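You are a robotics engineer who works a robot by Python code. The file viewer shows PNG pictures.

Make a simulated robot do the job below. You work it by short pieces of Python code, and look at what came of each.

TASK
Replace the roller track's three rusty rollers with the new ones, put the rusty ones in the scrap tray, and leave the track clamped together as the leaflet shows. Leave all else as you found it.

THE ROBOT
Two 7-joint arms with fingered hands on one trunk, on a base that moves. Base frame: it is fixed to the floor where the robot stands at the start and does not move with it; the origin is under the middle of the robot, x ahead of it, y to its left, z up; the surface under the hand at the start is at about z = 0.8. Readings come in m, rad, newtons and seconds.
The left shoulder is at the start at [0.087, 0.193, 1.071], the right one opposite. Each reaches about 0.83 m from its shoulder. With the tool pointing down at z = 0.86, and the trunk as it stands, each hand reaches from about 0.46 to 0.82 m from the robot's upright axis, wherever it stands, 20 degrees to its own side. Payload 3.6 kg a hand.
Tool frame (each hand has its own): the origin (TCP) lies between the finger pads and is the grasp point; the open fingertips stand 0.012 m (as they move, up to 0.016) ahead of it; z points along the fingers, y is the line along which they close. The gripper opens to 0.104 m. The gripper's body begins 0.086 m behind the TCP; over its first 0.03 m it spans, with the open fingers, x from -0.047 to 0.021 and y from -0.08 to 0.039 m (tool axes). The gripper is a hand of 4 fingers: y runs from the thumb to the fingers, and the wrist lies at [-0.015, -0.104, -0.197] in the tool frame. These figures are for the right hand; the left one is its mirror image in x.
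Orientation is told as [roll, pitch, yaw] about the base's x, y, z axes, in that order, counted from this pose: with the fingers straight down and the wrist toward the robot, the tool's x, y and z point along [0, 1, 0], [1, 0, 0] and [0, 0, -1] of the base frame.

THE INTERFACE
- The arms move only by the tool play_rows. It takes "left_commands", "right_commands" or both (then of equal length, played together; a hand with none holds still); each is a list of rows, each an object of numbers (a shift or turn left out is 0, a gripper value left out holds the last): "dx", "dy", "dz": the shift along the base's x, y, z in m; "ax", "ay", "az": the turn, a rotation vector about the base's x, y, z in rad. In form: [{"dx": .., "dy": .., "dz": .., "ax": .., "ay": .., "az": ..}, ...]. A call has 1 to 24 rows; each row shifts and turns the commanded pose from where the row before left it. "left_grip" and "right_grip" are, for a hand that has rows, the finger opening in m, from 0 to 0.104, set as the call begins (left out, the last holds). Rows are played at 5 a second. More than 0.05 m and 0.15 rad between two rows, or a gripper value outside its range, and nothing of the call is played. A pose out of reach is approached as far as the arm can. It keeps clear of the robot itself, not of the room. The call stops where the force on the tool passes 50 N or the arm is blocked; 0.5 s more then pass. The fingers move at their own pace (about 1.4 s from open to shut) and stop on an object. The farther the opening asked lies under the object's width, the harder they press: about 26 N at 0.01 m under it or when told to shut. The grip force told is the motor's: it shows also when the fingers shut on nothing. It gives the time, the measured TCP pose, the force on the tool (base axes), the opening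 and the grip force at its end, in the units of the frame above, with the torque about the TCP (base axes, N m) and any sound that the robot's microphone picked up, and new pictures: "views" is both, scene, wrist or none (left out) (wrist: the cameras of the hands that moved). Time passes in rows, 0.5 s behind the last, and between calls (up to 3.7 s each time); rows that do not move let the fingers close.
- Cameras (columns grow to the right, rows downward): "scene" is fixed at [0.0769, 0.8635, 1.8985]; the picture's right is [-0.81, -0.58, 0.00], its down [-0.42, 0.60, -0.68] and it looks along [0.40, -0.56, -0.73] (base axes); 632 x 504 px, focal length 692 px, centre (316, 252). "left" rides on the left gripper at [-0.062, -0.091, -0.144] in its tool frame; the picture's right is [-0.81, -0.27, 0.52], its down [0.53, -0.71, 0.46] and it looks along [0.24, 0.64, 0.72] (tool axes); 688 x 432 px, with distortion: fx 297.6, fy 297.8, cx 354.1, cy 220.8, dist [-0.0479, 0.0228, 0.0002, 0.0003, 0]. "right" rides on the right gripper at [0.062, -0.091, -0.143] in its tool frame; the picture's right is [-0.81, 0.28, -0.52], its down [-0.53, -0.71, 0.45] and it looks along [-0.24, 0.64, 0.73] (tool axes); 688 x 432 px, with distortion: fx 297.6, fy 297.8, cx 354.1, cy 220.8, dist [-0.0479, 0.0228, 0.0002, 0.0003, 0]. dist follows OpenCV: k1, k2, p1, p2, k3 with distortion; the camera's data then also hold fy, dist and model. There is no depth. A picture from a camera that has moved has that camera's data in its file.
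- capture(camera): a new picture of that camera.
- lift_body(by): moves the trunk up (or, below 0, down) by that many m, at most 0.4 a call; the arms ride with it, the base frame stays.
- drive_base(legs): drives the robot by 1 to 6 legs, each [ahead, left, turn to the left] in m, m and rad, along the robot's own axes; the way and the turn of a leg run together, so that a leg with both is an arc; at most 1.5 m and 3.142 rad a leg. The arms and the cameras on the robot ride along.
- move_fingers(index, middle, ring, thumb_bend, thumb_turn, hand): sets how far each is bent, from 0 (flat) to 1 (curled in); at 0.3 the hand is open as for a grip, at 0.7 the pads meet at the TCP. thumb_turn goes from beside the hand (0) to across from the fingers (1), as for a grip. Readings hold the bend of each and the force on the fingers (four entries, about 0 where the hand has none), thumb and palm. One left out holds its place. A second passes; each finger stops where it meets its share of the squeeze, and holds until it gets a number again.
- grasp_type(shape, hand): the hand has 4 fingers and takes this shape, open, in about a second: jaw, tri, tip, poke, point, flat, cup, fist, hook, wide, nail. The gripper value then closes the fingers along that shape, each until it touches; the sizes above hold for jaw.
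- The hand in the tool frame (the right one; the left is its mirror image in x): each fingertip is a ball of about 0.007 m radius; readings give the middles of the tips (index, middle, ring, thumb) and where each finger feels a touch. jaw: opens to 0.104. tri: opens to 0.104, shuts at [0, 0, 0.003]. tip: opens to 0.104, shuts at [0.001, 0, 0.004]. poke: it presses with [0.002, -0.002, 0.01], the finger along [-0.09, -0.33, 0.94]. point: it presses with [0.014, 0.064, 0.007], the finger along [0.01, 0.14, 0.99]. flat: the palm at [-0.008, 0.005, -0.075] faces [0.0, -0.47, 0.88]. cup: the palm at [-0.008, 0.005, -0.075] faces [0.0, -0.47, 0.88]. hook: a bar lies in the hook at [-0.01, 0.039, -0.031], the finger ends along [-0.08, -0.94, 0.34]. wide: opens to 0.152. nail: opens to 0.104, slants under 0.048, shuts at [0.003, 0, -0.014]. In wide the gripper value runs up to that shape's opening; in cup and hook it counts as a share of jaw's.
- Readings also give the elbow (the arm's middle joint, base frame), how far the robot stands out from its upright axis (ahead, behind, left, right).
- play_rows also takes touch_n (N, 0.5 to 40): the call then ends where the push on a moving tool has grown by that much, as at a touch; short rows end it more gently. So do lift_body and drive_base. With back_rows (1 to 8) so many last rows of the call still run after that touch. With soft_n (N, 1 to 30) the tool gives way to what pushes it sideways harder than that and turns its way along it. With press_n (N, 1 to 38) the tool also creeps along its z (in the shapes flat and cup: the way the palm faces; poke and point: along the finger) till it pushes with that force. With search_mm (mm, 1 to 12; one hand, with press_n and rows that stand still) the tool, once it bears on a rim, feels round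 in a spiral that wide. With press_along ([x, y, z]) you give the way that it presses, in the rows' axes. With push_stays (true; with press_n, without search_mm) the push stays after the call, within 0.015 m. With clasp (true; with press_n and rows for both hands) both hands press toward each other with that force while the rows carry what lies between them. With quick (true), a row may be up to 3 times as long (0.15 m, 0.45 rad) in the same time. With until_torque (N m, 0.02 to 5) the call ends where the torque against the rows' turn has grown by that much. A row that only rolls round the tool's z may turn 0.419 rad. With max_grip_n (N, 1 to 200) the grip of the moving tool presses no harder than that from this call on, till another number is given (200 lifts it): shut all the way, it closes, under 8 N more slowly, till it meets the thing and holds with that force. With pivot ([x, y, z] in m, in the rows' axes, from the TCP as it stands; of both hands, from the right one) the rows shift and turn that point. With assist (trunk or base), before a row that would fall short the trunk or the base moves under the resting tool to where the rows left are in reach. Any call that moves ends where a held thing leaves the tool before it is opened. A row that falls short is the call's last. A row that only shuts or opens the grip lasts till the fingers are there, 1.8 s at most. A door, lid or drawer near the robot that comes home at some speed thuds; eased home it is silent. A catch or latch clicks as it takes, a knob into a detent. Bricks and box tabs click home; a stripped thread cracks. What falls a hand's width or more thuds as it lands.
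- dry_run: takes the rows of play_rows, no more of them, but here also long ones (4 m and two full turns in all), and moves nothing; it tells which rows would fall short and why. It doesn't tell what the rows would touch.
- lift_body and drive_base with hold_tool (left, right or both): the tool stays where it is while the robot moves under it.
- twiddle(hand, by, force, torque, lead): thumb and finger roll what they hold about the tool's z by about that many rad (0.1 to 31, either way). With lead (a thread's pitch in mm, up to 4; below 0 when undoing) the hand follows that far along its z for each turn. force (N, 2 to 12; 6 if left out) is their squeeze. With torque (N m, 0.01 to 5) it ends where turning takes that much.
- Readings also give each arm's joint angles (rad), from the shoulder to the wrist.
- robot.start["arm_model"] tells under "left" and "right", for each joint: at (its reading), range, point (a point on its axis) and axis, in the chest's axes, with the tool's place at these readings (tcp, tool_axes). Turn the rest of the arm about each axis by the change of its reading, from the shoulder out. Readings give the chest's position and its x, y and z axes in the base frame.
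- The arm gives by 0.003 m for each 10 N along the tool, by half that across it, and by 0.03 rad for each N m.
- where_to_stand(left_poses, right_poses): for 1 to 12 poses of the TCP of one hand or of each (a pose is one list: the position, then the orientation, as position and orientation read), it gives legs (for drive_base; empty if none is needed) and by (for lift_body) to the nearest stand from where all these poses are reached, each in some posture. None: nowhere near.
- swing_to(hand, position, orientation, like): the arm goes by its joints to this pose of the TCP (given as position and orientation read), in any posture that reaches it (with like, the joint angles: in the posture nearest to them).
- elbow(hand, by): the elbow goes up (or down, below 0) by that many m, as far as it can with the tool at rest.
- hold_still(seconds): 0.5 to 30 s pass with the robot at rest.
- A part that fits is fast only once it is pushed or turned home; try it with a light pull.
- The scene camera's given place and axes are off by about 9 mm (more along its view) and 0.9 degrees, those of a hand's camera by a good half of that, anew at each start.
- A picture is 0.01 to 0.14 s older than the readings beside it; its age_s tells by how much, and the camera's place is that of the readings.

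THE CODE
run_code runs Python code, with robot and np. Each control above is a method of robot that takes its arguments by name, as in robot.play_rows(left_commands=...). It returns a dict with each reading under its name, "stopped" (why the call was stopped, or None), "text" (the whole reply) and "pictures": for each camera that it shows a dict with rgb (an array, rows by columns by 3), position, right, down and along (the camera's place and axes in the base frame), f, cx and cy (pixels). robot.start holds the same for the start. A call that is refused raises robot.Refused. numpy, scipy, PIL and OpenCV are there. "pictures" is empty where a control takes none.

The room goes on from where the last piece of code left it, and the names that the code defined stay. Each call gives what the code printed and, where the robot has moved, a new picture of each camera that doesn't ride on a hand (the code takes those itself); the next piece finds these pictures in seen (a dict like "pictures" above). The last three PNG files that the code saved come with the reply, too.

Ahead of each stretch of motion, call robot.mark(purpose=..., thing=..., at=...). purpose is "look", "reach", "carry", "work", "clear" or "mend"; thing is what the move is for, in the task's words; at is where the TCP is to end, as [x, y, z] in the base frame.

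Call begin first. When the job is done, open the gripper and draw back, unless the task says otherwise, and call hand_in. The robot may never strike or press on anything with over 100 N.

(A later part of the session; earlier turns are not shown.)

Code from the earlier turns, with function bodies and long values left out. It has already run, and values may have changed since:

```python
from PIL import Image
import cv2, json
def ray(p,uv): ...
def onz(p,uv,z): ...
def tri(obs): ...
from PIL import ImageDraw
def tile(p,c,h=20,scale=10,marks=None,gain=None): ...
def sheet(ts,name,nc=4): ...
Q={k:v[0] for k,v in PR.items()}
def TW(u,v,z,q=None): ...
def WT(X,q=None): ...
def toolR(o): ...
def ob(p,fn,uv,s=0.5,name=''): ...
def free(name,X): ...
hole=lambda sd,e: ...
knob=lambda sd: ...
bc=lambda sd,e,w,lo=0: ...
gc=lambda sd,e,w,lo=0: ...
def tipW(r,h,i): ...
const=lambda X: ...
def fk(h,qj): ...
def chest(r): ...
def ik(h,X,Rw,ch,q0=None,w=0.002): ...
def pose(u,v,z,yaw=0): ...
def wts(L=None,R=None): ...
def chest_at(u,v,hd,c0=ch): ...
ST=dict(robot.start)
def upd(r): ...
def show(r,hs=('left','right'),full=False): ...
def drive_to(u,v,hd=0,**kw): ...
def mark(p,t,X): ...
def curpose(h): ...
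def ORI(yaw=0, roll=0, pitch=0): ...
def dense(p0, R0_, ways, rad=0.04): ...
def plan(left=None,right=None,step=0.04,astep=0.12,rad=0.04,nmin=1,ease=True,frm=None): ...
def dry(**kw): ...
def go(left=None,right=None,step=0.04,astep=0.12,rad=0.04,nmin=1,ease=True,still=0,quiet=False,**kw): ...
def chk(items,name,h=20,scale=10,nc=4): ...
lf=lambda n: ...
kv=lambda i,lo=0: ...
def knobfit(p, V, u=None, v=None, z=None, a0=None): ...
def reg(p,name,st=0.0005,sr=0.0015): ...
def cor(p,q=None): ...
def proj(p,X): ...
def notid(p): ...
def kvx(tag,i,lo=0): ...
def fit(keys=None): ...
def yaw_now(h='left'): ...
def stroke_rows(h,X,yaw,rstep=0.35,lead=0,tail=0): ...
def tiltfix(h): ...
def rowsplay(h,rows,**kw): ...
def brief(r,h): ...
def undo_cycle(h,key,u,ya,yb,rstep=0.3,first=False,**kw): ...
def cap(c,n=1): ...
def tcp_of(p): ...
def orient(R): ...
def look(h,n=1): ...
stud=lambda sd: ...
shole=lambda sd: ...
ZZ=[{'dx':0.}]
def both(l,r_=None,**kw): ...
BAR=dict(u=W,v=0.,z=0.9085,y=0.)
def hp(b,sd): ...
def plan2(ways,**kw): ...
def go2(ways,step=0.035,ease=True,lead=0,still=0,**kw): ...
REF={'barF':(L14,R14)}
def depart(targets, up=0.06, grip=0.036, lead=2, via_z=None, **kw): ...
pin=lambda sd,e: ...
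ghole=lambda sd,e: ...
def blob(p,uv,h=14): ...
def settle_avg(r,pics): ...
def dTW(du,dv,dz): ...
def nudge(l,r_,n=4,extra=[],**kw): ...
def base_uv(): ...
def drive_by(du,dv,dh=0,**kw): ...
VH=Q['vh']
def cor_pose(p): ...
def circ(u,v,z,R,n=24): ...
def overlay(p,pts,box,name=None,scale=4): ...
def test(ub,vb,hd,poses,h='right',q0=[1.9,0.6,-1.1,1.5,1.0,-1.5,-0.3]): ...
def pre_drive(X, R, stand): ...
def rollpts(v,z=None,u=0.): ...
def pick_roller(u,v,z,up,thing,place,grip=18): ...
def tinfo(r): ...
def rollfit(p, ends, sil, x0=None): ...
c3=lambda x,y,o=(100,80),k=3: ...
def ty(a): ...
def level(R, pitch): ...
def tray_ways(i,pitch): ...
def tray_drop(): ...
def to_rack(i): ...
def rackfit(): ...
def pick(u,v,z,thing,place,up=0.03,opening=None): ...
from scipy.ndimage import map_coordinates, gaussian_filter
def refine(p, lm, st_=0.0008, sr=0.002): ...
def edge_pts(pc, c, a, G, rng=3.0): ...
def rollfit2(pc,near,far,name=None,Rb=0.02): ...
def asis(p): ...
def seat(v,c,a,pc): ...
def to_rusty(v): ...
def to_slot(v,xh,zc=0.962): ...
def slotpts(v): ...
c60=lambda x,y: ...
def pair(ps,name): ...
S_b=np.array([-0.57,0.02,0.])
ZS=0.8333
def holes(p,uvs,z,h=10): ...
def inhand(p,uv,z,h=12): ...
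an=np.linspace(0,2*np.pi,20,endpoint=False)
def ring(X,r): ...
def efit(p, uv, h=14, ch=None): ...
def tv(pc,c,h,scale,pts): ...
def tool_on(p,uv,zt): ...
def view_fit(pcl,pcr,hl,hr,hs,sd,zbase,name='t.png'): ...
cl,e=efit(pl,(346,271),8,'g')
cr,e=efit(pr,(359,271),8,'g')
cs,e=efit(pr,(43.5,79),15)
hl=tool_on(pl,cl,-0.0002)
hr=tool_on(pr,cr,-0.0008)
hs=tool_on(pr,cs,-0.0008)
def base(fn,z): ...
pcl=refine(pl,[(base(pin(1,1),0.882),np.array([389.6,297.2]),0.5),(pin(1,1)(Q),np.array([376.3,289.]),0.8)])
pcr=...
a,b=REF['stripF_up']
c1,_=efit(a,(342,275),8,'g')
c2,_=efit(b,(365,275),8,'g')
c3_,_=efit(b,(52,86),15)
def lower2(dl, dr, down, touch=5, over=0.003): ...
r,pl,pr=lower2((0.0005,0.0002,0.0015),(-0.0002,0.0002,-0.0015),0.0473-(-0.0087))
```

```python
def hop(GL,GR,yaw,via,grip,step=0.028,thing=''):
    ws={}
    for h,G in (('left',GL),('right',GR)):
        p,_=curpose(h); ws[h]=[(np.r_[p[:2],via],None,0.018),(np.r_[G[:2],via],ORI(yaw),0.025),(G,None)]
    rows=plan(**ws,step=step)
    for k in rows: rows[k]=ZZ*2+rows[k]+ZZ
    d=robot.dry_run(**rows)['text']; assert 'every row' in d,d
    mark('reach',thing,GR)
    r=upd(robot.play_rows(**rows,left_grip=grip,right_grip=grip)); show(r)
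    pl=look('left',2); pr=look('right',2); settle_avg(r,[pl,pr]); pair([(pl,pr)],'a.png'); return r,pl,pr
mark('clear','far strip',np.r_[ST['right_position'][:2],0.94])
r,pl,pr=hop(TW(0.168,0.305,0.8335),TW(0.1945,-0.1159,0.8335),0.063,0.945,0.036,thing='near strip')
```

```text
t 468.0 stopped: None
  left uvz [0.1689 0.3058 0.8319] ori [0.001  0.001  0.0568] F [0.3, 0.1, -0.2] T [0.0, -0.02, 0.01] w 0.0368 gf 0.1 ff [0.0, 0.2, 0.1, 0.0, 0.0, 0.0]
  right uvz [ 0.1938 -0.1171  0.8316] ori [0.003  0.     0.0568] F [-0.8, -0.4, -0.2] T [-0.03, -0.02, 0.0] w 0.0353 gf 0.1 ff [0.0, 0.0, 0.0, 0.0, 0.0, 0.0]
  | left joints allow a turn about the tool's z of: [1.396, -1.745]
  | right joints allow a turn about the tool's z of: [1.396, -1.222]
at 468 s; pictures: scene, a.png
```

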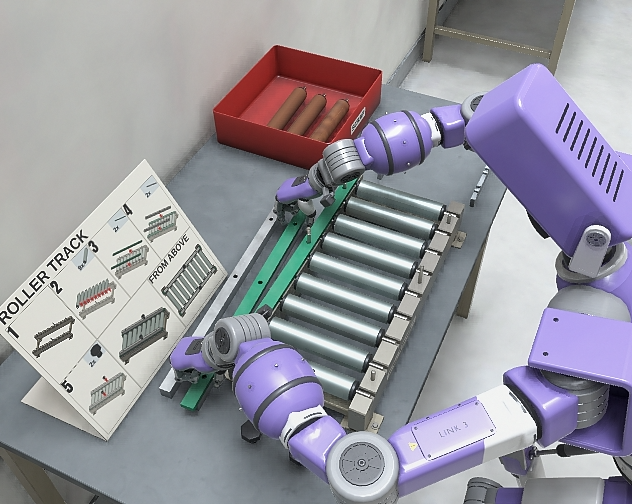

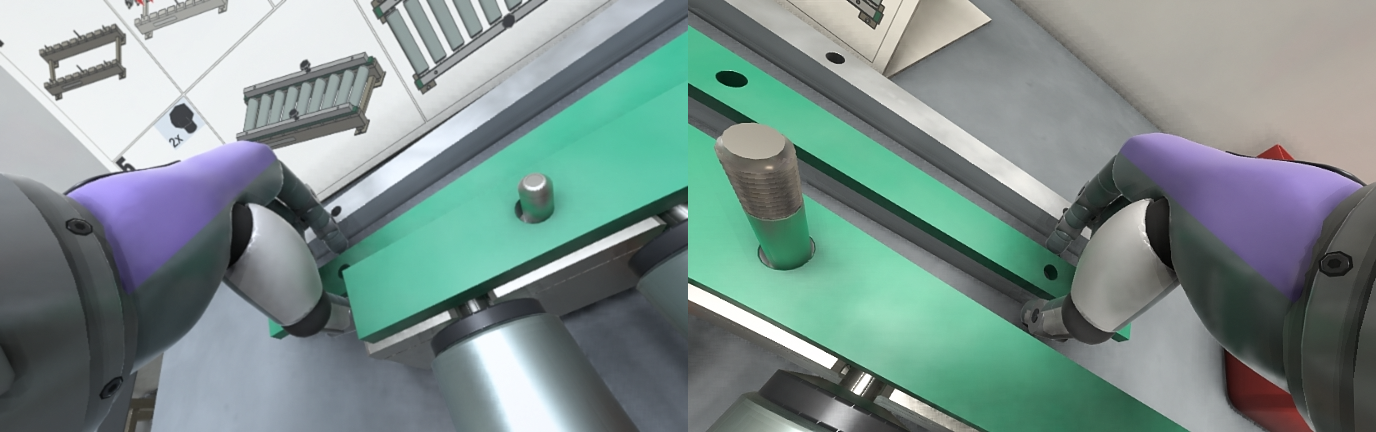

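```python
inhand(pr,(362,272),ZS,10); inhand(pr,(44,79),ZS,22)
r=both(ZZ*2,left_grip=0.012,right_grip=0.012,max_grip_n=10); print(r['left_touch'],r['right_touch'])
mark('carry','near strip',TW(-0.118,-0.2102,0.8915))
if 0.018<r['left_gripper_width']<0.03 and 0.018<r['right_gripper_width']<0.03:
    r=both([dict(dz=0.002),dict(dz=0.004),dict(dz=0.006),dict(dz=0.004)]); print(r['left_touch'],r['right_touch'])
    pl=look('left',2); pr=look('right',2); settle_avg(r,[pl,pr]); pair([(pl,pr)],'a.png')
```

```text
right [362.8 272.4] 165 uvz [ 0.1932 -0.1164  0.8333] tool [ 0.0008 -0.0012 -0.0036]
right [43.7 79. ] 397 uvz [0.1822 0.0623 0.8333] tool [ 0.1798 -0.0022 -0.0031]
t 469.3 stopped: None
  left uvz [0.169  0.306  0.8321] ori [0.001  0.001  0.0568] F [0.6, 0.1, -1.0] T [-0.01, 0.01, 0.05] w 0.021 gf 10.2 ff [8.9, 0.0, 0.0, 0.1, 8.9, 0.1]
  right uvz [ 0.1938 -0.1173  0.8316] ori [0.003  0.     0.0568] F [0.3, -0.5, 0.1] T [0.02, -0.04, 0.03] w 0.0211 gf 9.9 ff [9.3, 0.1, 0.1, 0.0, 9.1, 0.1]
  | left joints allow a turn about the tool's z of: [1.396, -1.745]
  | right joints allow a turn about the tool's z of: [1.396, -1.222]
[[-0.0003, 0.0122, 0.0033], None, None, [0.0001, -0.0148, 0.0038]] [[0.0013, 0.0121, 0.0041], None, None, [-0.0001, -0.014, 0.0033]]
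t 470.7 stopped: None
  left uvz [0.1686 0.3026 0.849 ] ori [0.001  0.001  0.0568] F [0.6, 0.9, -0.9] T [0.0, 0.0, 0.01] w 0.021 gf 9.7 ff [9.0, 0.2, 0.0, 0.0, 9.0, 0.0]
  right uvz [ 0.1946 -0.117   0.848 ] ori [0.005  0.001  0.0628] F [0.3, 0.1, -0.1] T [-0.02, 0.01, 0.01] w 0.021 gf 9.8 ff [9.3, 0.0, 0.1, 0.1, 9.3, 0.0]
  | left joints allow a turn about the tool's z of: [1.396, -1.745]
  | right joints allow a turn about the tool's z of: [1.571, -1.222]
[[-0.0005, 0.0126, 0.0045], None, None, [-0.0001, -0.0136, 0.0025]] [[0.0016, 0.0119, 0.0032], None, None, [-0.0002, -0.014, 0.0032]]
at 471 s; pictures: scene, a.png
```

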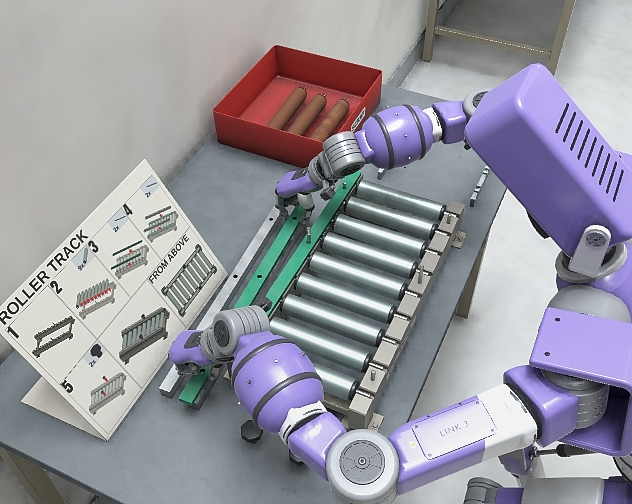

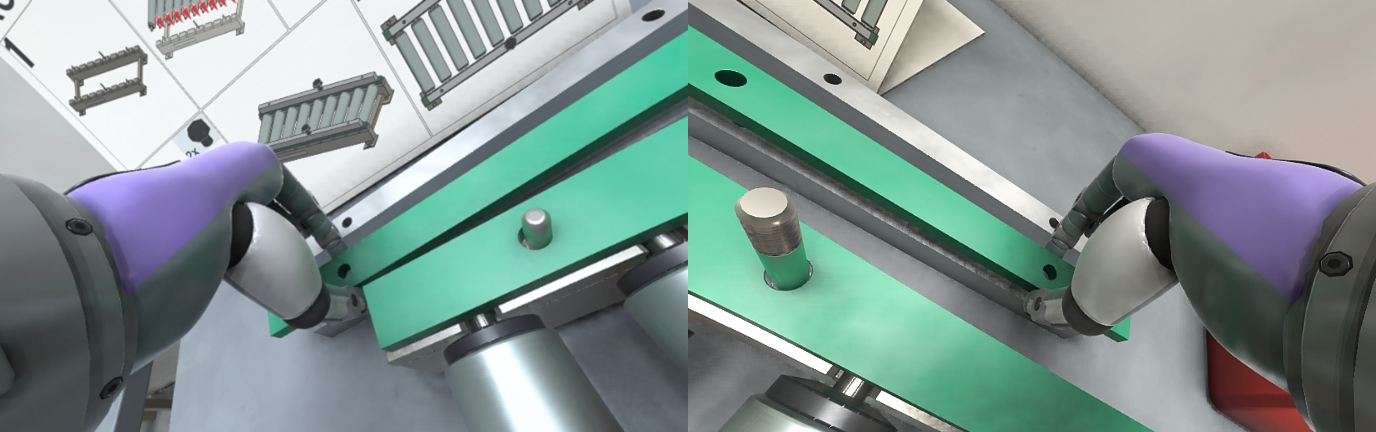

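```python
BAR.clear(); BAR.update(u=0.1815,v=0.0935,z=0.8485,y=0.062)
b0,hd=base_uv(); du=S_b[0]-b0[0]
ways=[dict(z=0.968,r=0.02),dict(u=0.06,v=0.04,y=0.026,r=0.04),dict(u=-0.118-du,v=0.0,y=0.0,z=0.951)]
rows,b=plan2(ways,step=0.033); d=robot.dry_run(**rows)['text']; print(len(rows['left_commands']),d.split('\n')[0]); assert 'every row' in d
r=go2(ways,step=0.033)
if not r['stopped']:
    r=drive_by(du,0,0); show(r)
    pl=look('left',3); pr=look('right',3); settle_avg(r,[pl,pr]); pair([(pl,pr)],'a.png')
    cl,e=efit(pl,(344,271),8,'g'); print(cl,e); cr,e=efit(pr,(362,272),8,'g'); print(cr,e); cs,e=efit(pr,(43,78),15); print(cs,e)
    for zt in (0,-0.001,-0.002,-0.003): print(zt,np.linalg.norm(tool_on(pr,cr,zt)-tool_on(pr,cs,zt)))
    hl=tool_on(pl,cl,-0.001); hr=tool_on(pr,cr,-0.0018); hs=tool_on(pr,cs,-0.0018); print(hl,hr,hs)
    view_fit(asis(pl),asis(pr),hl,hr,hs,-1,0.882)
```

```text
13 every row is in reach
t 473.8 stopped: None
  left uvz [-0.04    0.2118  0.952 ] ori [ 0.004  -0.003  -0.0022] F [-0.2, -1.4, -1.1] T [-0.04, 0.04, 0.02] w 0.0209 gf 10.1 ff [9.0, 0.0, 0.0, 0.0, 9.1, 0.0]
  right uvz [-0.0403 -0.2119  0.9507] ori [ 0.004   0.003  -0.0032] F [0.0, 0.5, 0.0] T [0.01, -0.02, -0.03] w 0.0209 gf 9.6 ff [9.2, 0.0, 0.1, 0.0, 9.3, 0.0]
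  | left joints allow a turn about the tool's z of: [4.014, -2.094]
  | right joints allow a turn about the tool's z of: [2.094, -3.84]
base (array([-0.5683,  0.0262]), np.float64(-0.003965199429788374))
t 475.3 stopped: None
  left uvz [-0.1162  0.2104  0.9518] ori [ 0.004  -0.001  -0.0022] F [0.2, -1.5, -0.5] T [0.04, -0.02, -0.01] w 0.0207 gf 9.5 ff [9.3, 0.0, 0.0, 0.0, 9.5, 0.0]
  right uvz [-0.1142 -0.2111  0.951 ] ori [ 0.002   0.003  -0.0032] F [-0.4, 0.9, -0.7] T [0.01, -0.01, -0.05] w 0.0209 gf 9.7 ff [9.3, 0.0, 0.1, 0.1, 9.4, 0.0]
[344.5909 270.3661] ((344.5909118652344, 270.3660583496094), (12.028846740722656, 16.00156593322754), 30.27442741394043)
[361.7461 272.285 ] ((361.7460632324219, 272.2850341796875), (12.591530799865723, 16.64542007446289), 156.77822875976562)
[41.9621 77.6477] ((41.96214294433594, 77.6476821899414), (15.604308128356934, 32.682212829589844), 103.47201538085938)
0 0.18349782671987588
-0.001 0.18220546118285005
-0.002 0.1809130956458242
-0.003 0.17962073010879834
[-0.0008 -0.0001 -0.001 ] [ 0.0007 -0.0003 -0.0018] [ 0.1818 -0.0011 -0.0018]
left hole [0.0031 0.0001 0.9529] right hole [0.0038 0.0001 0.9515] stud hole [0.0033 0.0013 0.9521]
at 475 s; pictures: scene, a.png, t.png
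```

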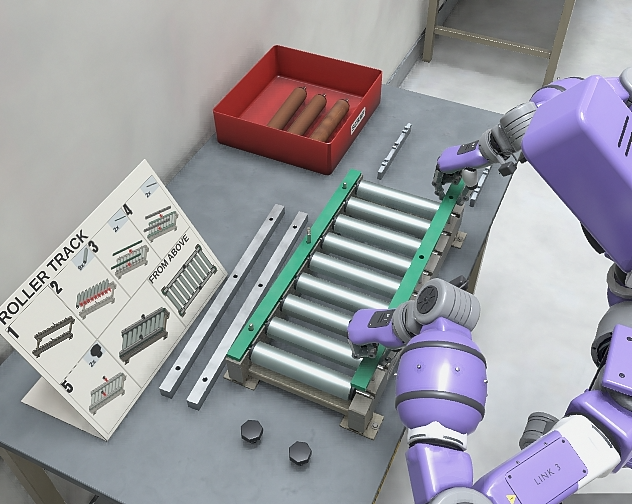

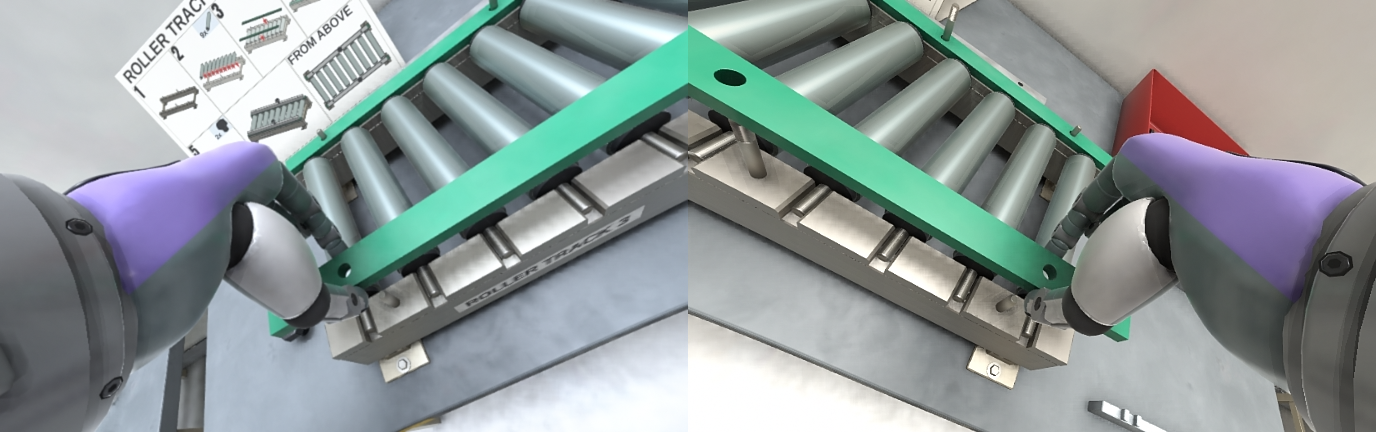

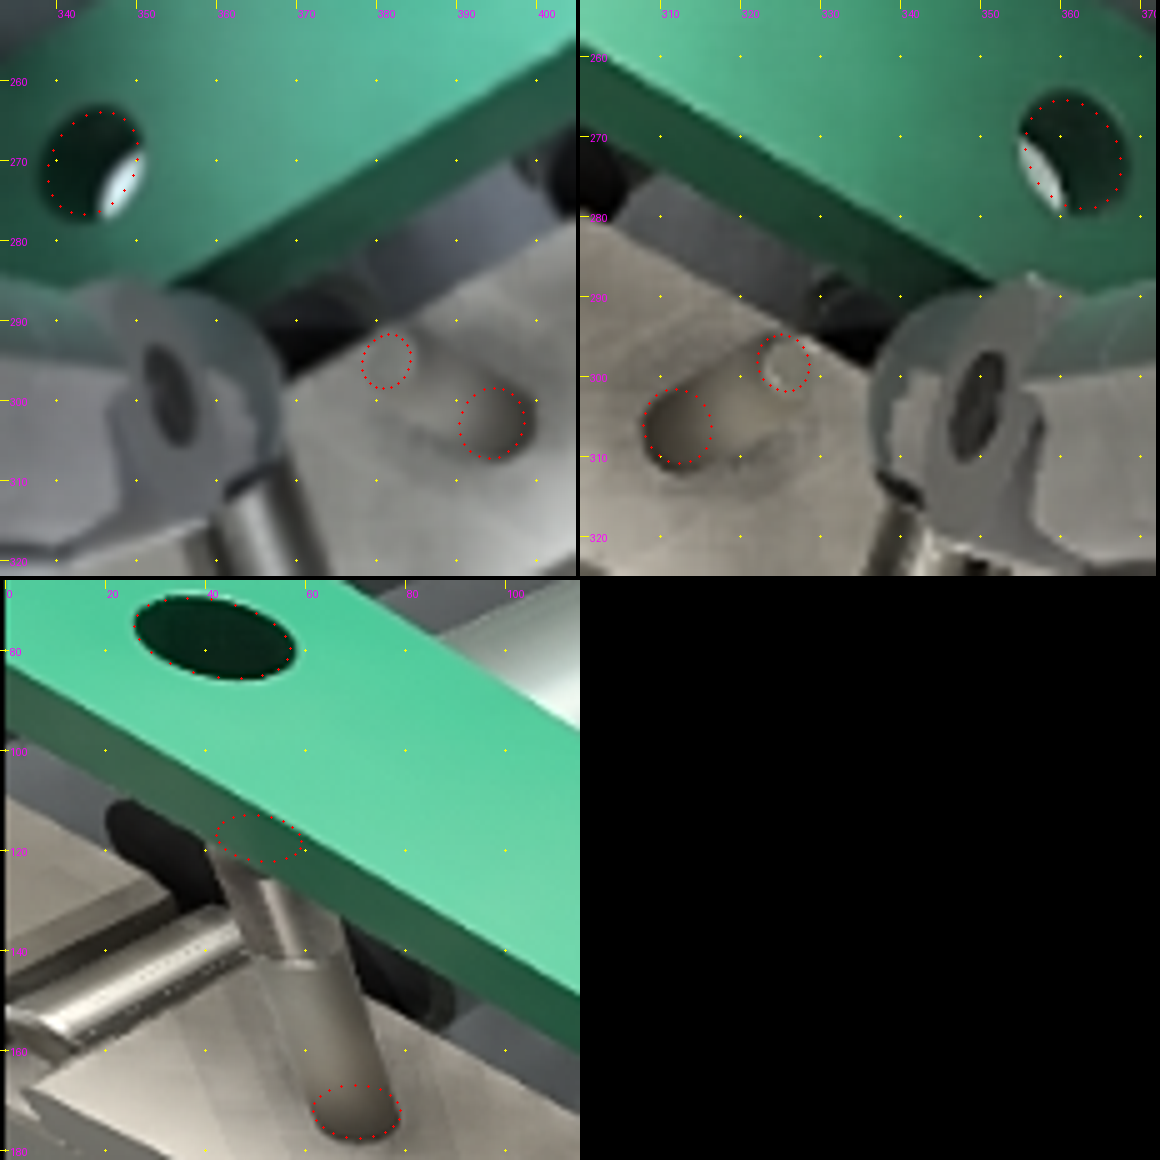

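```python
pcl=refine(pl,[(base(pin(-1,1),0.882),np.array([395.4,303.2]),0.5)])
pcr=refine(pr,[(base(pin(-1,-1),0.882),np.array([312.3,307]),0.5),(base(stud(-1),0.882),np.array([70.4,173]),0.7)])
for zl in (-0.001,-0.002):
    hl=tool_on(pl,cl,zl); hr=tool_on(pr,cr,-0.0025); hs=tool_on(pr,cs,-0.0025); print(hl,hr,hs)
    view_fit(pcl,pcr,hl,hr,hs,-1,0.882,'zz.jpg')
```

```text
pose fix [ 0.0003  0.0005  0.0003  0.0002 -0.0001 -0.    ] res [-0.4 -0.1] tcp [-0.1144  0.2115  0.9522]
pose fix [ 0.0003  0.0003  0.0001  0.0001 -0.0001 -0.    ] res [-0.  -0.2  0.  -0. ] tcp [-0.1136 -0.2105  0.9498]
[-0.0008 -0.0001 -0.001 ] [ 0.001  -0.0008 -0.0025] [ 0.1812 -0.0016 -0.0025]
left hole [0.0035 0.0005 0.9531] right hole [0.0037 0.0007 0.9523] stud hole [0.0032 0.0009 0.9529]
[-0.0013 -0.0007 -0.002 ] [ 0.001  -0.0008 -0.0025] [ 0.1812 -0.0016 -0.0025]
left hole [0.0028 0.     0.9541] right hole [0.0037 0.0007 0.9523] stud hole [0.0032 0.0009 0.9529]
at 475 s; pictures: none, as the robot has not moved
```

```python
r,pl,pr=lower2((-0.0031,-0.0006,-0.0005),(-0.0035,-0.0006,0.0005),0.0612)
```

```text
t 479.2 stopped: stopped in row 16 (left hand): the force on the tool changed by as much as was asked; the commanded pose now lies on the row's line, as far along as the tool got
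  left uvz [-0.1188  0.2097  0.8909] ori [ 0.003  -0.003  -0.0022] F [-0.3, 0.2, 2.0] T [0.0, -0.05, 0.01] w 0.021 gf 10.0 ff [11.7, 0.0, 0.0, 0.0, 9.6, 0.1]
  right uvz [-0.1191 -0.2131  0.8902] ori [ 0.002   0.001  -0.0032] F [0.2, 0.0, 1.9] T [-0.01, -0.04, 0.0] w 0.0212 gf 10.1 ff [10.6, 0.0, 0.0, 0.0, 9.4, 0.0]
  | left joints allow a turn about the tool's z of: [4.189, -1.92]
  | right joints allow a turn about the tool's z of: [1.745, -4.014]
  | stopped in row 16 (left hand): the force on the tool changed by as much as was asked; the commanded pose now lies on the row's line, as far along as the tool got
at 479 s; pictures: scene, a.png
```

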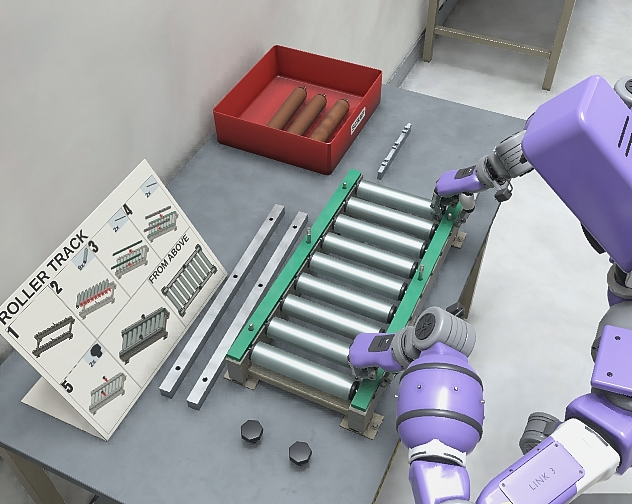

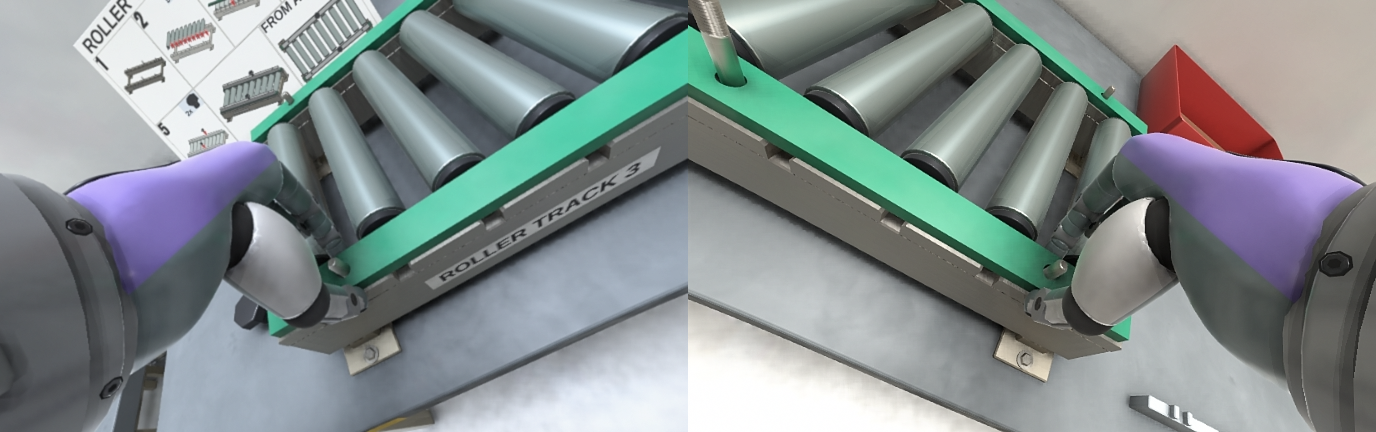

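```python
mark('clear','near strip',np.r_[ST['right_position'][:2],0.94])
r,pl,pr=hop(TW(0.1676,0.3055,0.8205),TW(0.1940,-0.1155,0.8205),0.063,0.95,0.032,step=0.033,thing='near bar')
```

```text
t 484.4 stopped: None
  left uvz [0.1663 0.3047 0.8221] ori [0.001  0.     0.0598] F [-0.7, 0.2, -0.3] T [0.02, 0.02, -0.02] w 0.031 gf 0.1 ff [0.0, 0.0, 0.1, 0.0, 0.0, 0.0]
  right uvz [ 0.1938 -0.112   0.8188] ori [ 0.     -0.001   0.0668] F [-0.1, 0.2, -0.5] T [0.02, 0.0, 0.04] w 0.0318 gf 0.1 ff [0.0, 0.0, 0.0, 0.0, 0.0, 0.0]
  | left joints allow a turn about the tool's z of: [0.698, -1.047]
  | right joints allow a turn about the tool's z of: [0.698, -0.349]
at 484 s; pictures: scene, a.png
```

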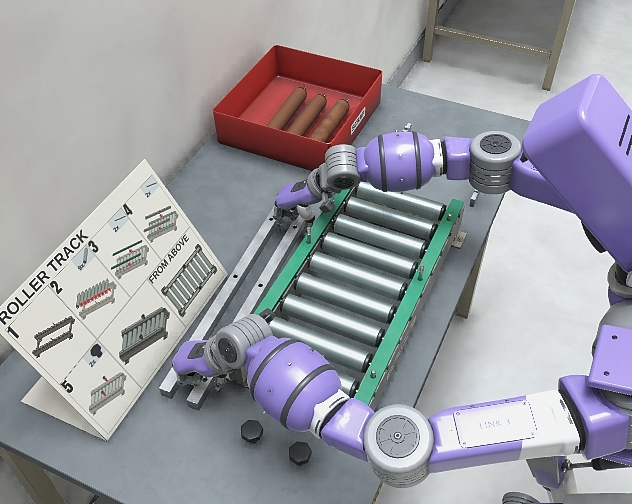

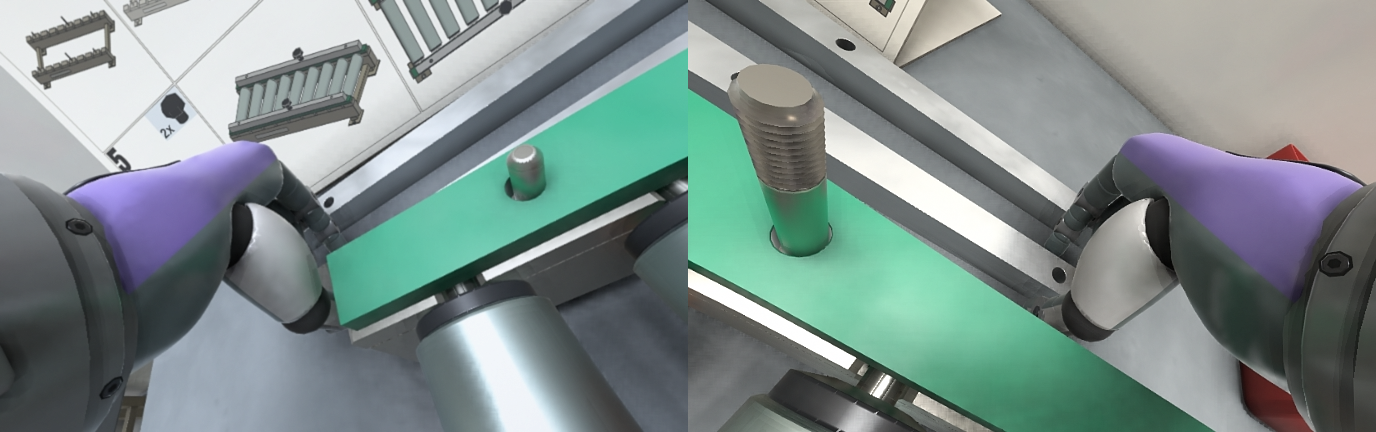

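```python
print(WT(np.array(ST['left_position'])),WT(np.array(ST['right_position'])))
inhand(pr,(371,274),0.824,10)
r=both(ZZ*2,left_grip=0.008,right_grip=0.008,max_grip_n=16); print(r['left_touch'],r['right_touch'])
mark('carry','near bar',TW(-0.118,-0.2102,0.911))
if 0.014<r['left_gripper_width']<0.026 and 0.014<r['right_gripper_width']<0.026:
    r=both([dict(dz=0.002),dict(dz=0.005),dict(dz=0.008),dict(dz=0.008),dict(dz=0.004)]); print(r['left_touch'],r['right_touch'])
    pl=look('left',2); pr=look('right',2); settle_avg(r,[pl,pr]); pair([(pl,pr)],'a.png')
```

```text
[0.1668 0.3054 0.8227] [ 0.194  -0.1122  0.8189]
right [371.  275.3] 164 uvz [ 0.1936 -0.1165  0.824 ] tool [-0.0042 -0.0009 -0.005 ]
t 485.7 stopped: None
  left uvz [0.1662 0.3049 0.8218] ori [0.001  0.     0.0598] F [-1.1, 0.8, 0.3] T [0.01, 0.0, -0.02] w 0.019 gf 16.2 ff [13.1, 0.0, 0.0, 0.0, 13.4, 0.0]
  right uvz [ 0.1956 -0.1126  0.8199] ori [-0.001   0.      0.0628] F [0.4, -1.5, 0.0] T [-0.03, 0.01, -0.06] w 0.0213 gf 16.7 ff [12.8, 0.1, 0.1, 0.1, 12.8, 0.0]
  | left joints allow a turn about the tool's z of: [0.698, -1.047]
  | right joints allow a turn about the tool's z of: [0.698, -0.349]
[[0.0003, 0.0113, 0.0045], None, None, [-0.0004, -0.0104, 0.0016]] [[0.003, 0.011, 0.003], None, None, [0.0014, -0.0112, 0.0032]]
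t 487.2 stopped: None
  left uvz [0.168  0.3067 0.8492] ori [0.001  0.002  0.0578] F [0.6, -2.2, -1.8] T [-0.03, 0.0, 0.0] w 0.0186 gf 15.8 ff [13.5, 0.0, 0.0, 0.0, 13.4, 0.0]
  right uvz [ 0.1946 -0.1154  0.8479] ori [0.001  0.     0.0648] F [-0.8, 0.5, -2.2] T [0.01, 0.0, -0.02] w 0.0213 gf 15.6 ff [13.1, 0.0, 0.0, 0.0, 13.0, 0.0]
  | left joints allow a turn about the tool's z of: [0.698, -1.047]
  | right joints allow a turn about the tool's z of: [0.698, -0.349]
[[0.0002, 0.0123, 0.0034], None, None, [0.0, -0.0101, 0.0027]] [[0.0038, 0.0111, 0.0037], None, None, [0.0017, -0.0106, 0.0023]]
at 487 s; pictures: scene, a.png
```

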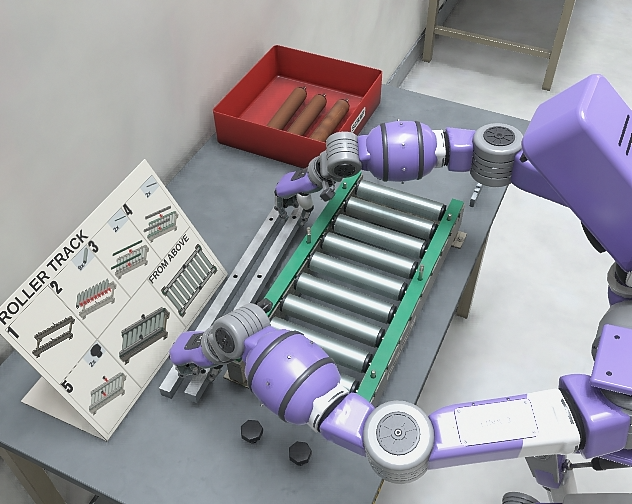

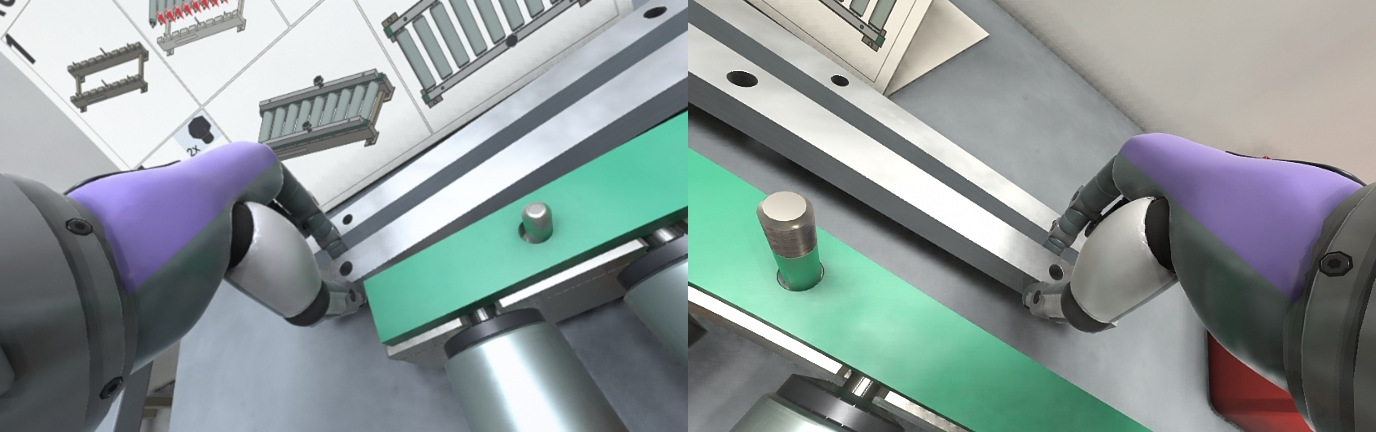

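```python
BAR.clear(); BAR.update(u=0.1810,v=0.0948,z=0.8485,y=0.063)
ways=[dict(z=0.98,r=0.02),dict(u=-0.118,v=0.0,y=0.0,r=0.02),dict(z=0.958)]
rows,b=plan2(ways,step=0.033); n=len(rows['left_commands'])
for w in rows['right_commands'][:4]:
    e=dTW(0,0.002/4,0); w['dx']+=e['dx']; w['dy']+=e['dy']
for k in rows: rows[k]+=ZZ
d=robot.dry_run(**rows)['text']; print(n,d.split('\n')[0]); assert 'every row' in d
r=upd(robot.play_rows(**rows)); show(r); print(r['left_touch'],r['right_touch'])
pl=look('left',3); pr=look('right',3); settle_avg(r,[pl,pr]); pair([(pl,pr)],'a.png')
cl,n1=blob(pl,(346,268),11); cr,n2=blob(pr,(368,272),11); cs,n3=blob(pr,(54,79),22); print(cl,cr,cs,n1,n2,n3)
for zt in (-0.002,-0.003,-0.004,-0.005,-0.006): print(zt,np.linalg.norm(tool_on(pr,cr,zt)-tool_on(pr,cs,zt)))
hl=tool_on(pl,cl,-0.002); hr=tool_on(pr,cr,-0.004); hs=tool_on(pr,cs,-0.004); print(hl,hr,hs)
view_fit(asis(pl),asis(pr),hl,hr,hs,-1,0.8913)
```

```text
16 every row is in reach
t 490.7 stopped: None
  left uvz [-0.1166  0.2118  0.9584] ori [ 0.001   0.002  -0.0022] F [0.5, -2.1, -2.3] T [-0.04, 0.02, -0.03] w 0.0185 gf 15.5 ff [13.7, 0.0, 0.0, 0.1, 13.3, 0.0]
  right uvz [-0.115  -0.2083  0.9555] ori [-0.003   0.001   0.0038] F [-0.7, 1.5, -2.0] T [0.01, -0.01, 0.06] w 0.0205 gf 16.5 ff [12.6, 0.0, 0.1, 0.0, 12.7, 0.0]
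  | left joints allow a turn about the tool's z of: [4.014, -1.92]
  | right joints allow a turn about the tool's z of: [2.094, -3.84]
[[-0.0004, 0.0118, 0.0036], None, None, [0.0007, -0.0103, 0.0017]] [[0.0015, 0.0112, 0.0029], None, None, [0.0027, -0.0116, 0.0034]]
[346.1044 268.7209] [367.9791 272.8745] [51.9001 76.3892] 142.9375 156.875 388.25
-0.002 0.18383408447248734
-0.003 0.18252085264449378
-0.004 0.1812076208165002
-0.005 0.17989438898850665
-0.006 0.17858115716051307
[-0.0026 -0.0003 -0.002 ] [-0.0023  0.0002 -0.004 ] [ 0.1789  0.0008 -0.004 ]
left hole [ 0.0019 -0.0012  0.962 ] right hole [ 0.0022 -0.0012  0.9585] stud hole [ 0.0026 -0.      0.958 ]
at 491 s; pictures: scene, a.png, t.png
```

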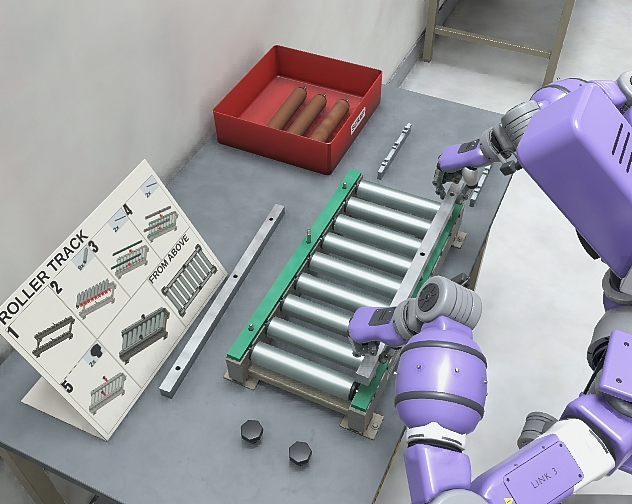

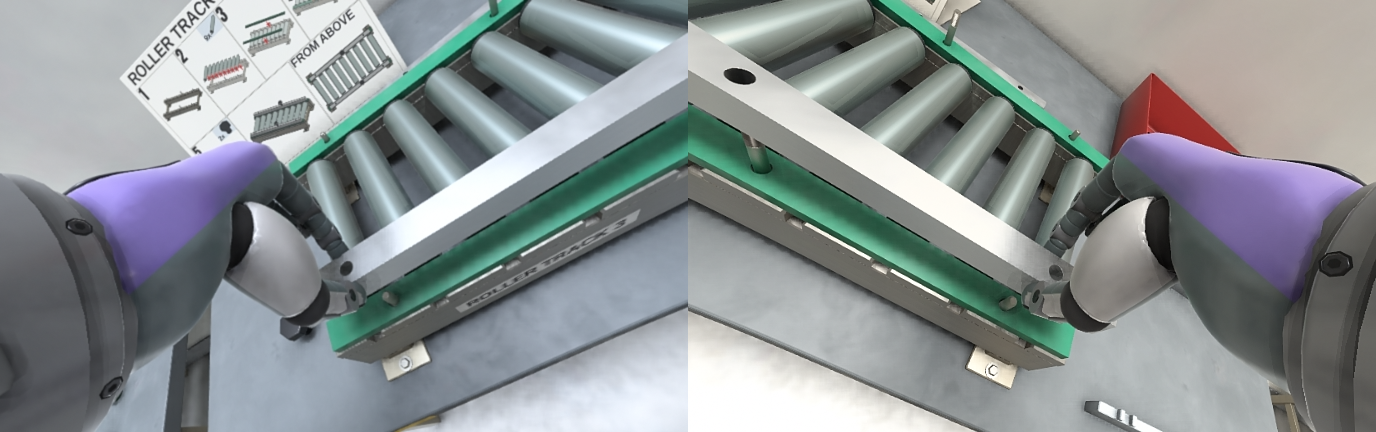

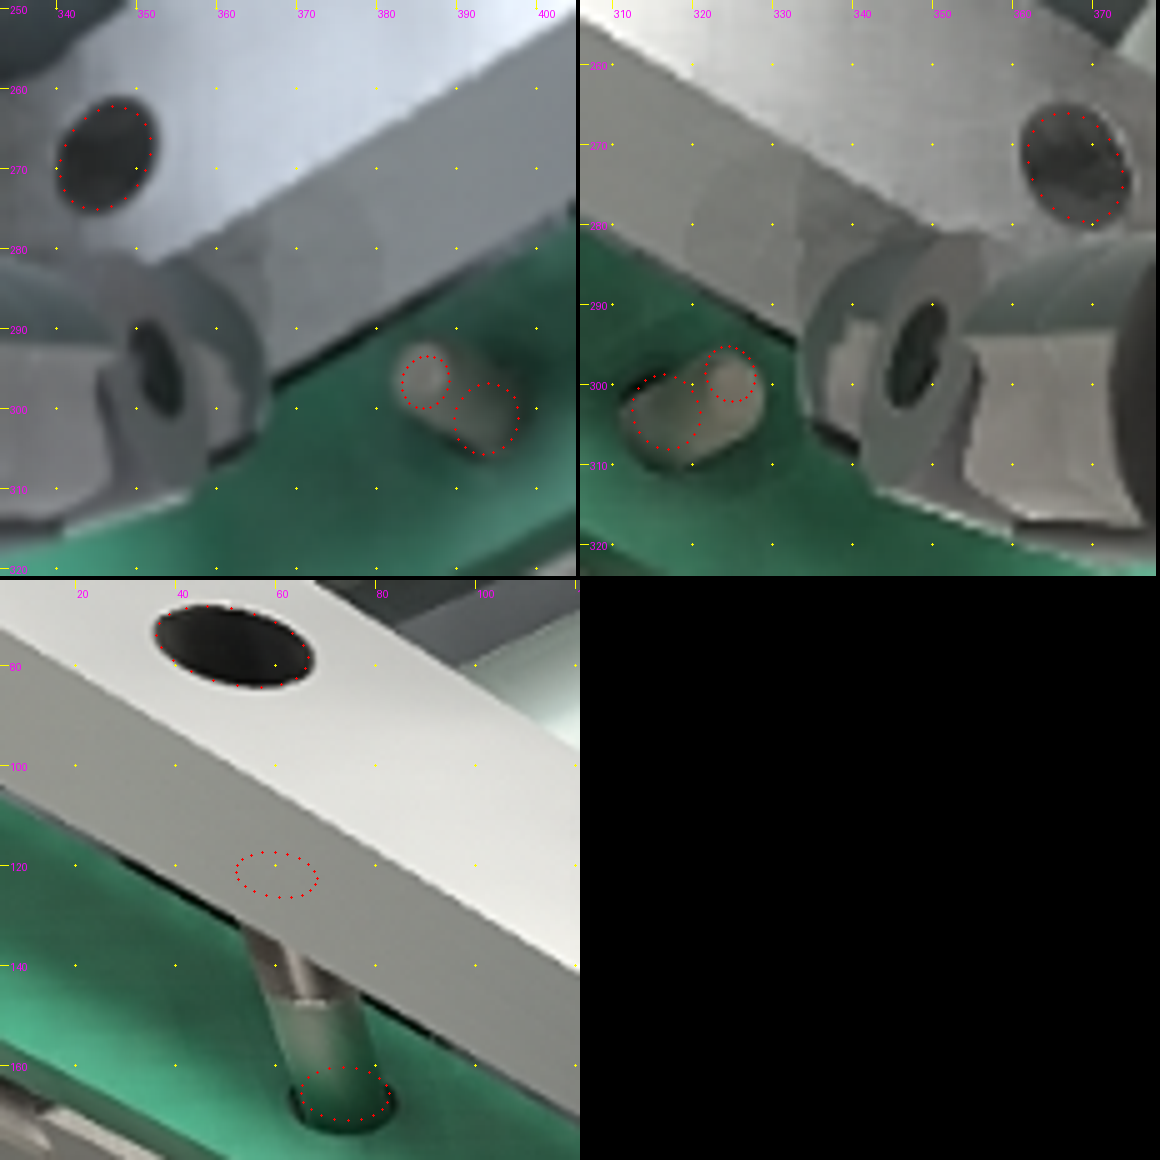

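```python
pcl=refine(pl,[(pin(-1,1)(Q),np.array([386.3,296.2]),0.5)])
pcr=refine(pr,[(pin(-1,-1)(Q),np.array([324.8,299.8]),0.5),(base(stud(-1),0.8913),np.array([74.2,166.5]),0.9)])
for zl in (-0.002,-0.003):
    hl=tool_on(pl,cl,zl); hr=tool_on(pr,cr,-0.0048); hs=tool_on(pr,cs,-0.0048); print(hl,hr,hs)
    view_fit(pcl,pcr,hl,hr,hs,-1,0.8913,'zz.jpg')
# bar edges drawn on, for its roll in the pinches
def bar_edges(pc,x0,x1,w=0.011,hh=0.024):
    A=pc['tcp']+pc['Rt']@x0; B=x1; e=(B-A)/np.linalg.norm(B-A); n=np.cross([0,0,1.],e); n/=np.linalg.norm(n); P=[]
    for t in np.arange(0.015,0.17,0.008):
        for s in (-1,1): P.append(A+t*e+s*w*n)
        s=1 if n@(pc['position']-A)>0 else -1
        P.append(A+t*e+s*w*n-[0,0,hh])
    return np.array(P)
hl=tool_on(pl,cl,-0.002)
XL=pcl['tcp']+pcl['Rt']@hl; XR=pcr['tcp']+pcr['Rt']@hr
ims=[]
for pc,x0,x1,box in ((pcl,hl,XR,(330,100,600,320)),(pcr,hr,XL,(110,100,380,320))):
    im=Image.fromarray(pc['rgb']).crop(box).resize((270*4,220*4),Image.BICUBIC); d=ImageDraw.Draw(im)
    for uv in proj(pc,bar_edges(pc,x0,x1)): X,Y=(uv-box[:2])*4; d.ellipse([X-1.5,Y-1.5,X+1.5,Y+1.5],fill=(255,0,0))
    im.save('e%d.png'%len(ims)); ims.append(im)
```

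```text
pose fix [-0.0003  0.0002 -0.0001  0.0001  0.0001 -0.    ] res [-0.   0.2] tcp [-0.1161  0.2118  0.96  ]
pose fix [ 0.0004  0.0004  0.0002  0.     -0.0001  0.0003] res [ 0.1 -0.4 -0.1  0.1] tcp [-0.1155 -0.2088  0.9547]
[-0.0026 -0.0003 -0.002 ] [-0.0019 -0.0004 -0.0048] [ 0.1782  0.0003 -0.0048]
left hole [ 0.0016 -0.001   0.962 ] right hole [ 0.0022 -0.0006  0.9595] stud hole [ 0.0024 -0.0004  0.959 ]
[-0.0031 -0.001  -0.003 ] [-0.0019 -0.0004 -0.0048] [ 0.1782  0.0003 -0.0048]
left hole [ 0.0009 -0.0014  0.963 ] right hole [ 0.0022 -0.0006  0.9595] stud hole [ 0.0024 -0.0004  0.959 ]
at 491 s; pictures: e0.png, e1.png
```

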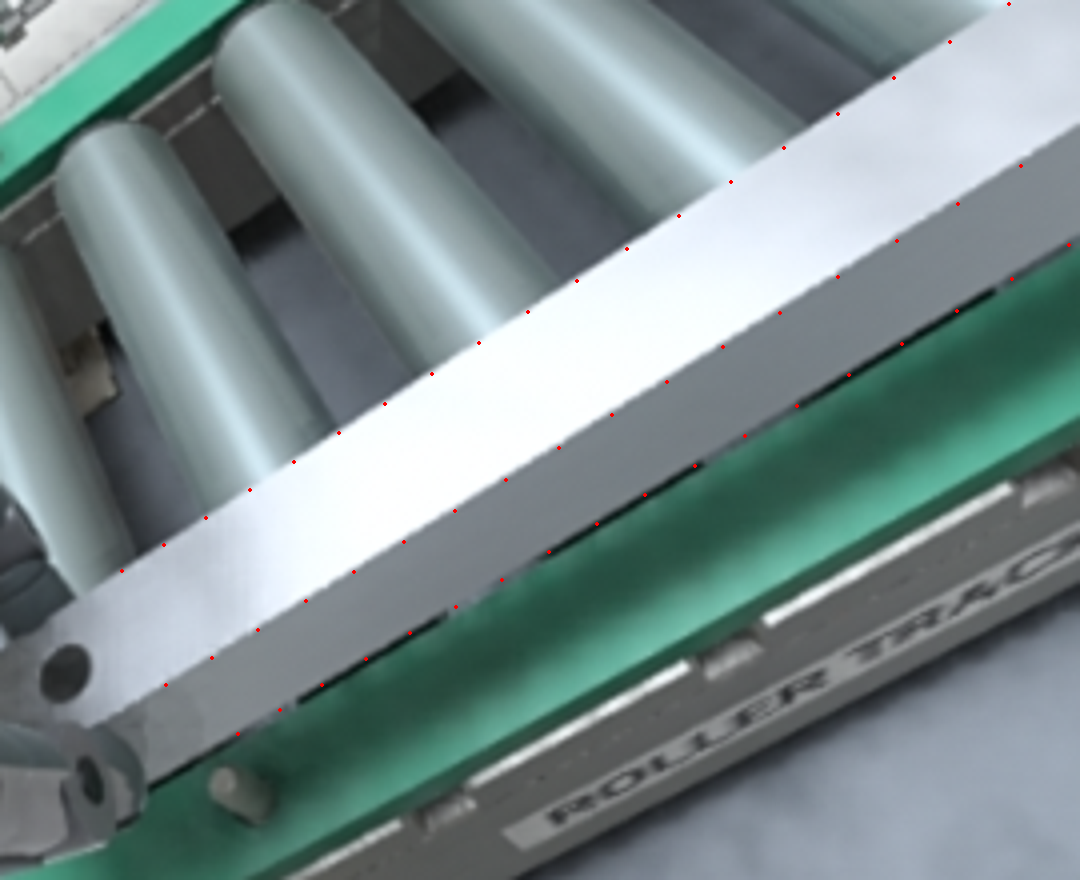

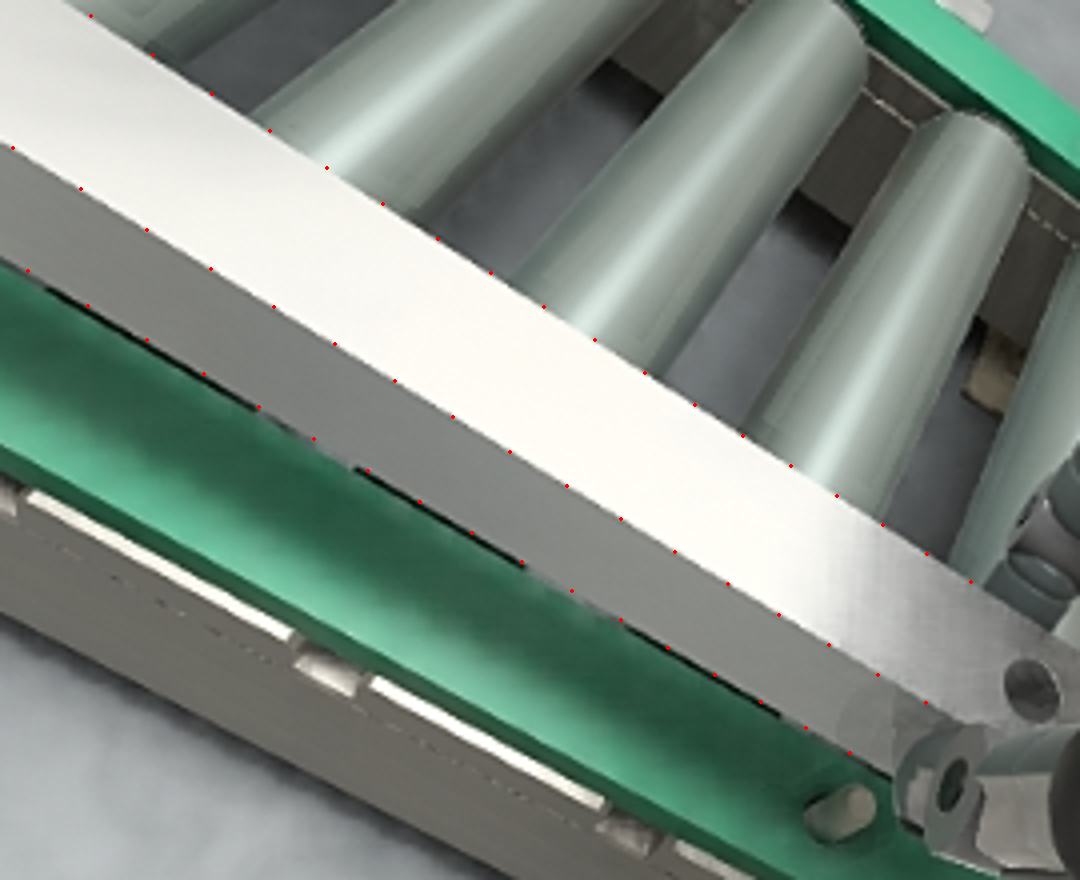

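```python
def lower2(dl,dr,down,touch=5,over=0.003):
    n=int(np.ceil((down-0.005)/0.005)); zs=[-0.001,-0.002]+[-(down-0.005)/n]*n+[-0.002]+[-0.0015]*int(round(over/0.0015))
    wl=[0.6,0.4]+[0]*(len(zs)-2)
    L=[dTW(dl[0]*w,dl[1]*w,dl[2]*w+z) for w,z in zip(wl,zs)]; R=[dTW(dr[0]*w,dr[1]*w,dr[2]*w+z) for w,z in zip(wl,zs)]
    r=both(L,R,touch_n=touch); pl=look('left',2); pr=look('right',2); pair([(pl,pr)],'a.png'); return r,pl,pr
r,pl,pr=lower2((-0.0018,0.0006,-0.001),(-0.0022,0.0008,0.001),0.0457,touch=6)
```

```text
t 492.9 stopped: stopped in row 9 (right hand): the force on the tool changed by as much as was asked; the commanded pose now lies on the row's line, as far along as the tool got
  left uvz [-0.1192  0.2105  0.9345] ori [ 0.001   0.002  -0.0022] F [2.2, -1.2, -2.3] T [0.02, -0.02, -0.03] w 0.0184 gf 16.0 ff [14.6, 0.1, 0.0, 0.0, 13.1, 0.1]
  right uvz [-0.1218 -0.2098  0.9375] ori [-0.003   0.001   0.0018] F [1.7, 0.7, -2.2] T [0.02, -0.06, 0.03] w 0.02 gf 16.2 ff [14.9, 0.0, 0.1, 0.0, 12.9, 0.0]
  | left joints allow a turn about the tool's z of: [4.014, -1.92]
  | right joints allow a turn about the tool's z of: [2.094, -3.84]
  | stopped in row 9 (right hand): the force on the tool changed by as much as was asked; the commanded pose now lies on the row's line, as far along as the tool got
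at 493 s; pictures: scene, a.png
```

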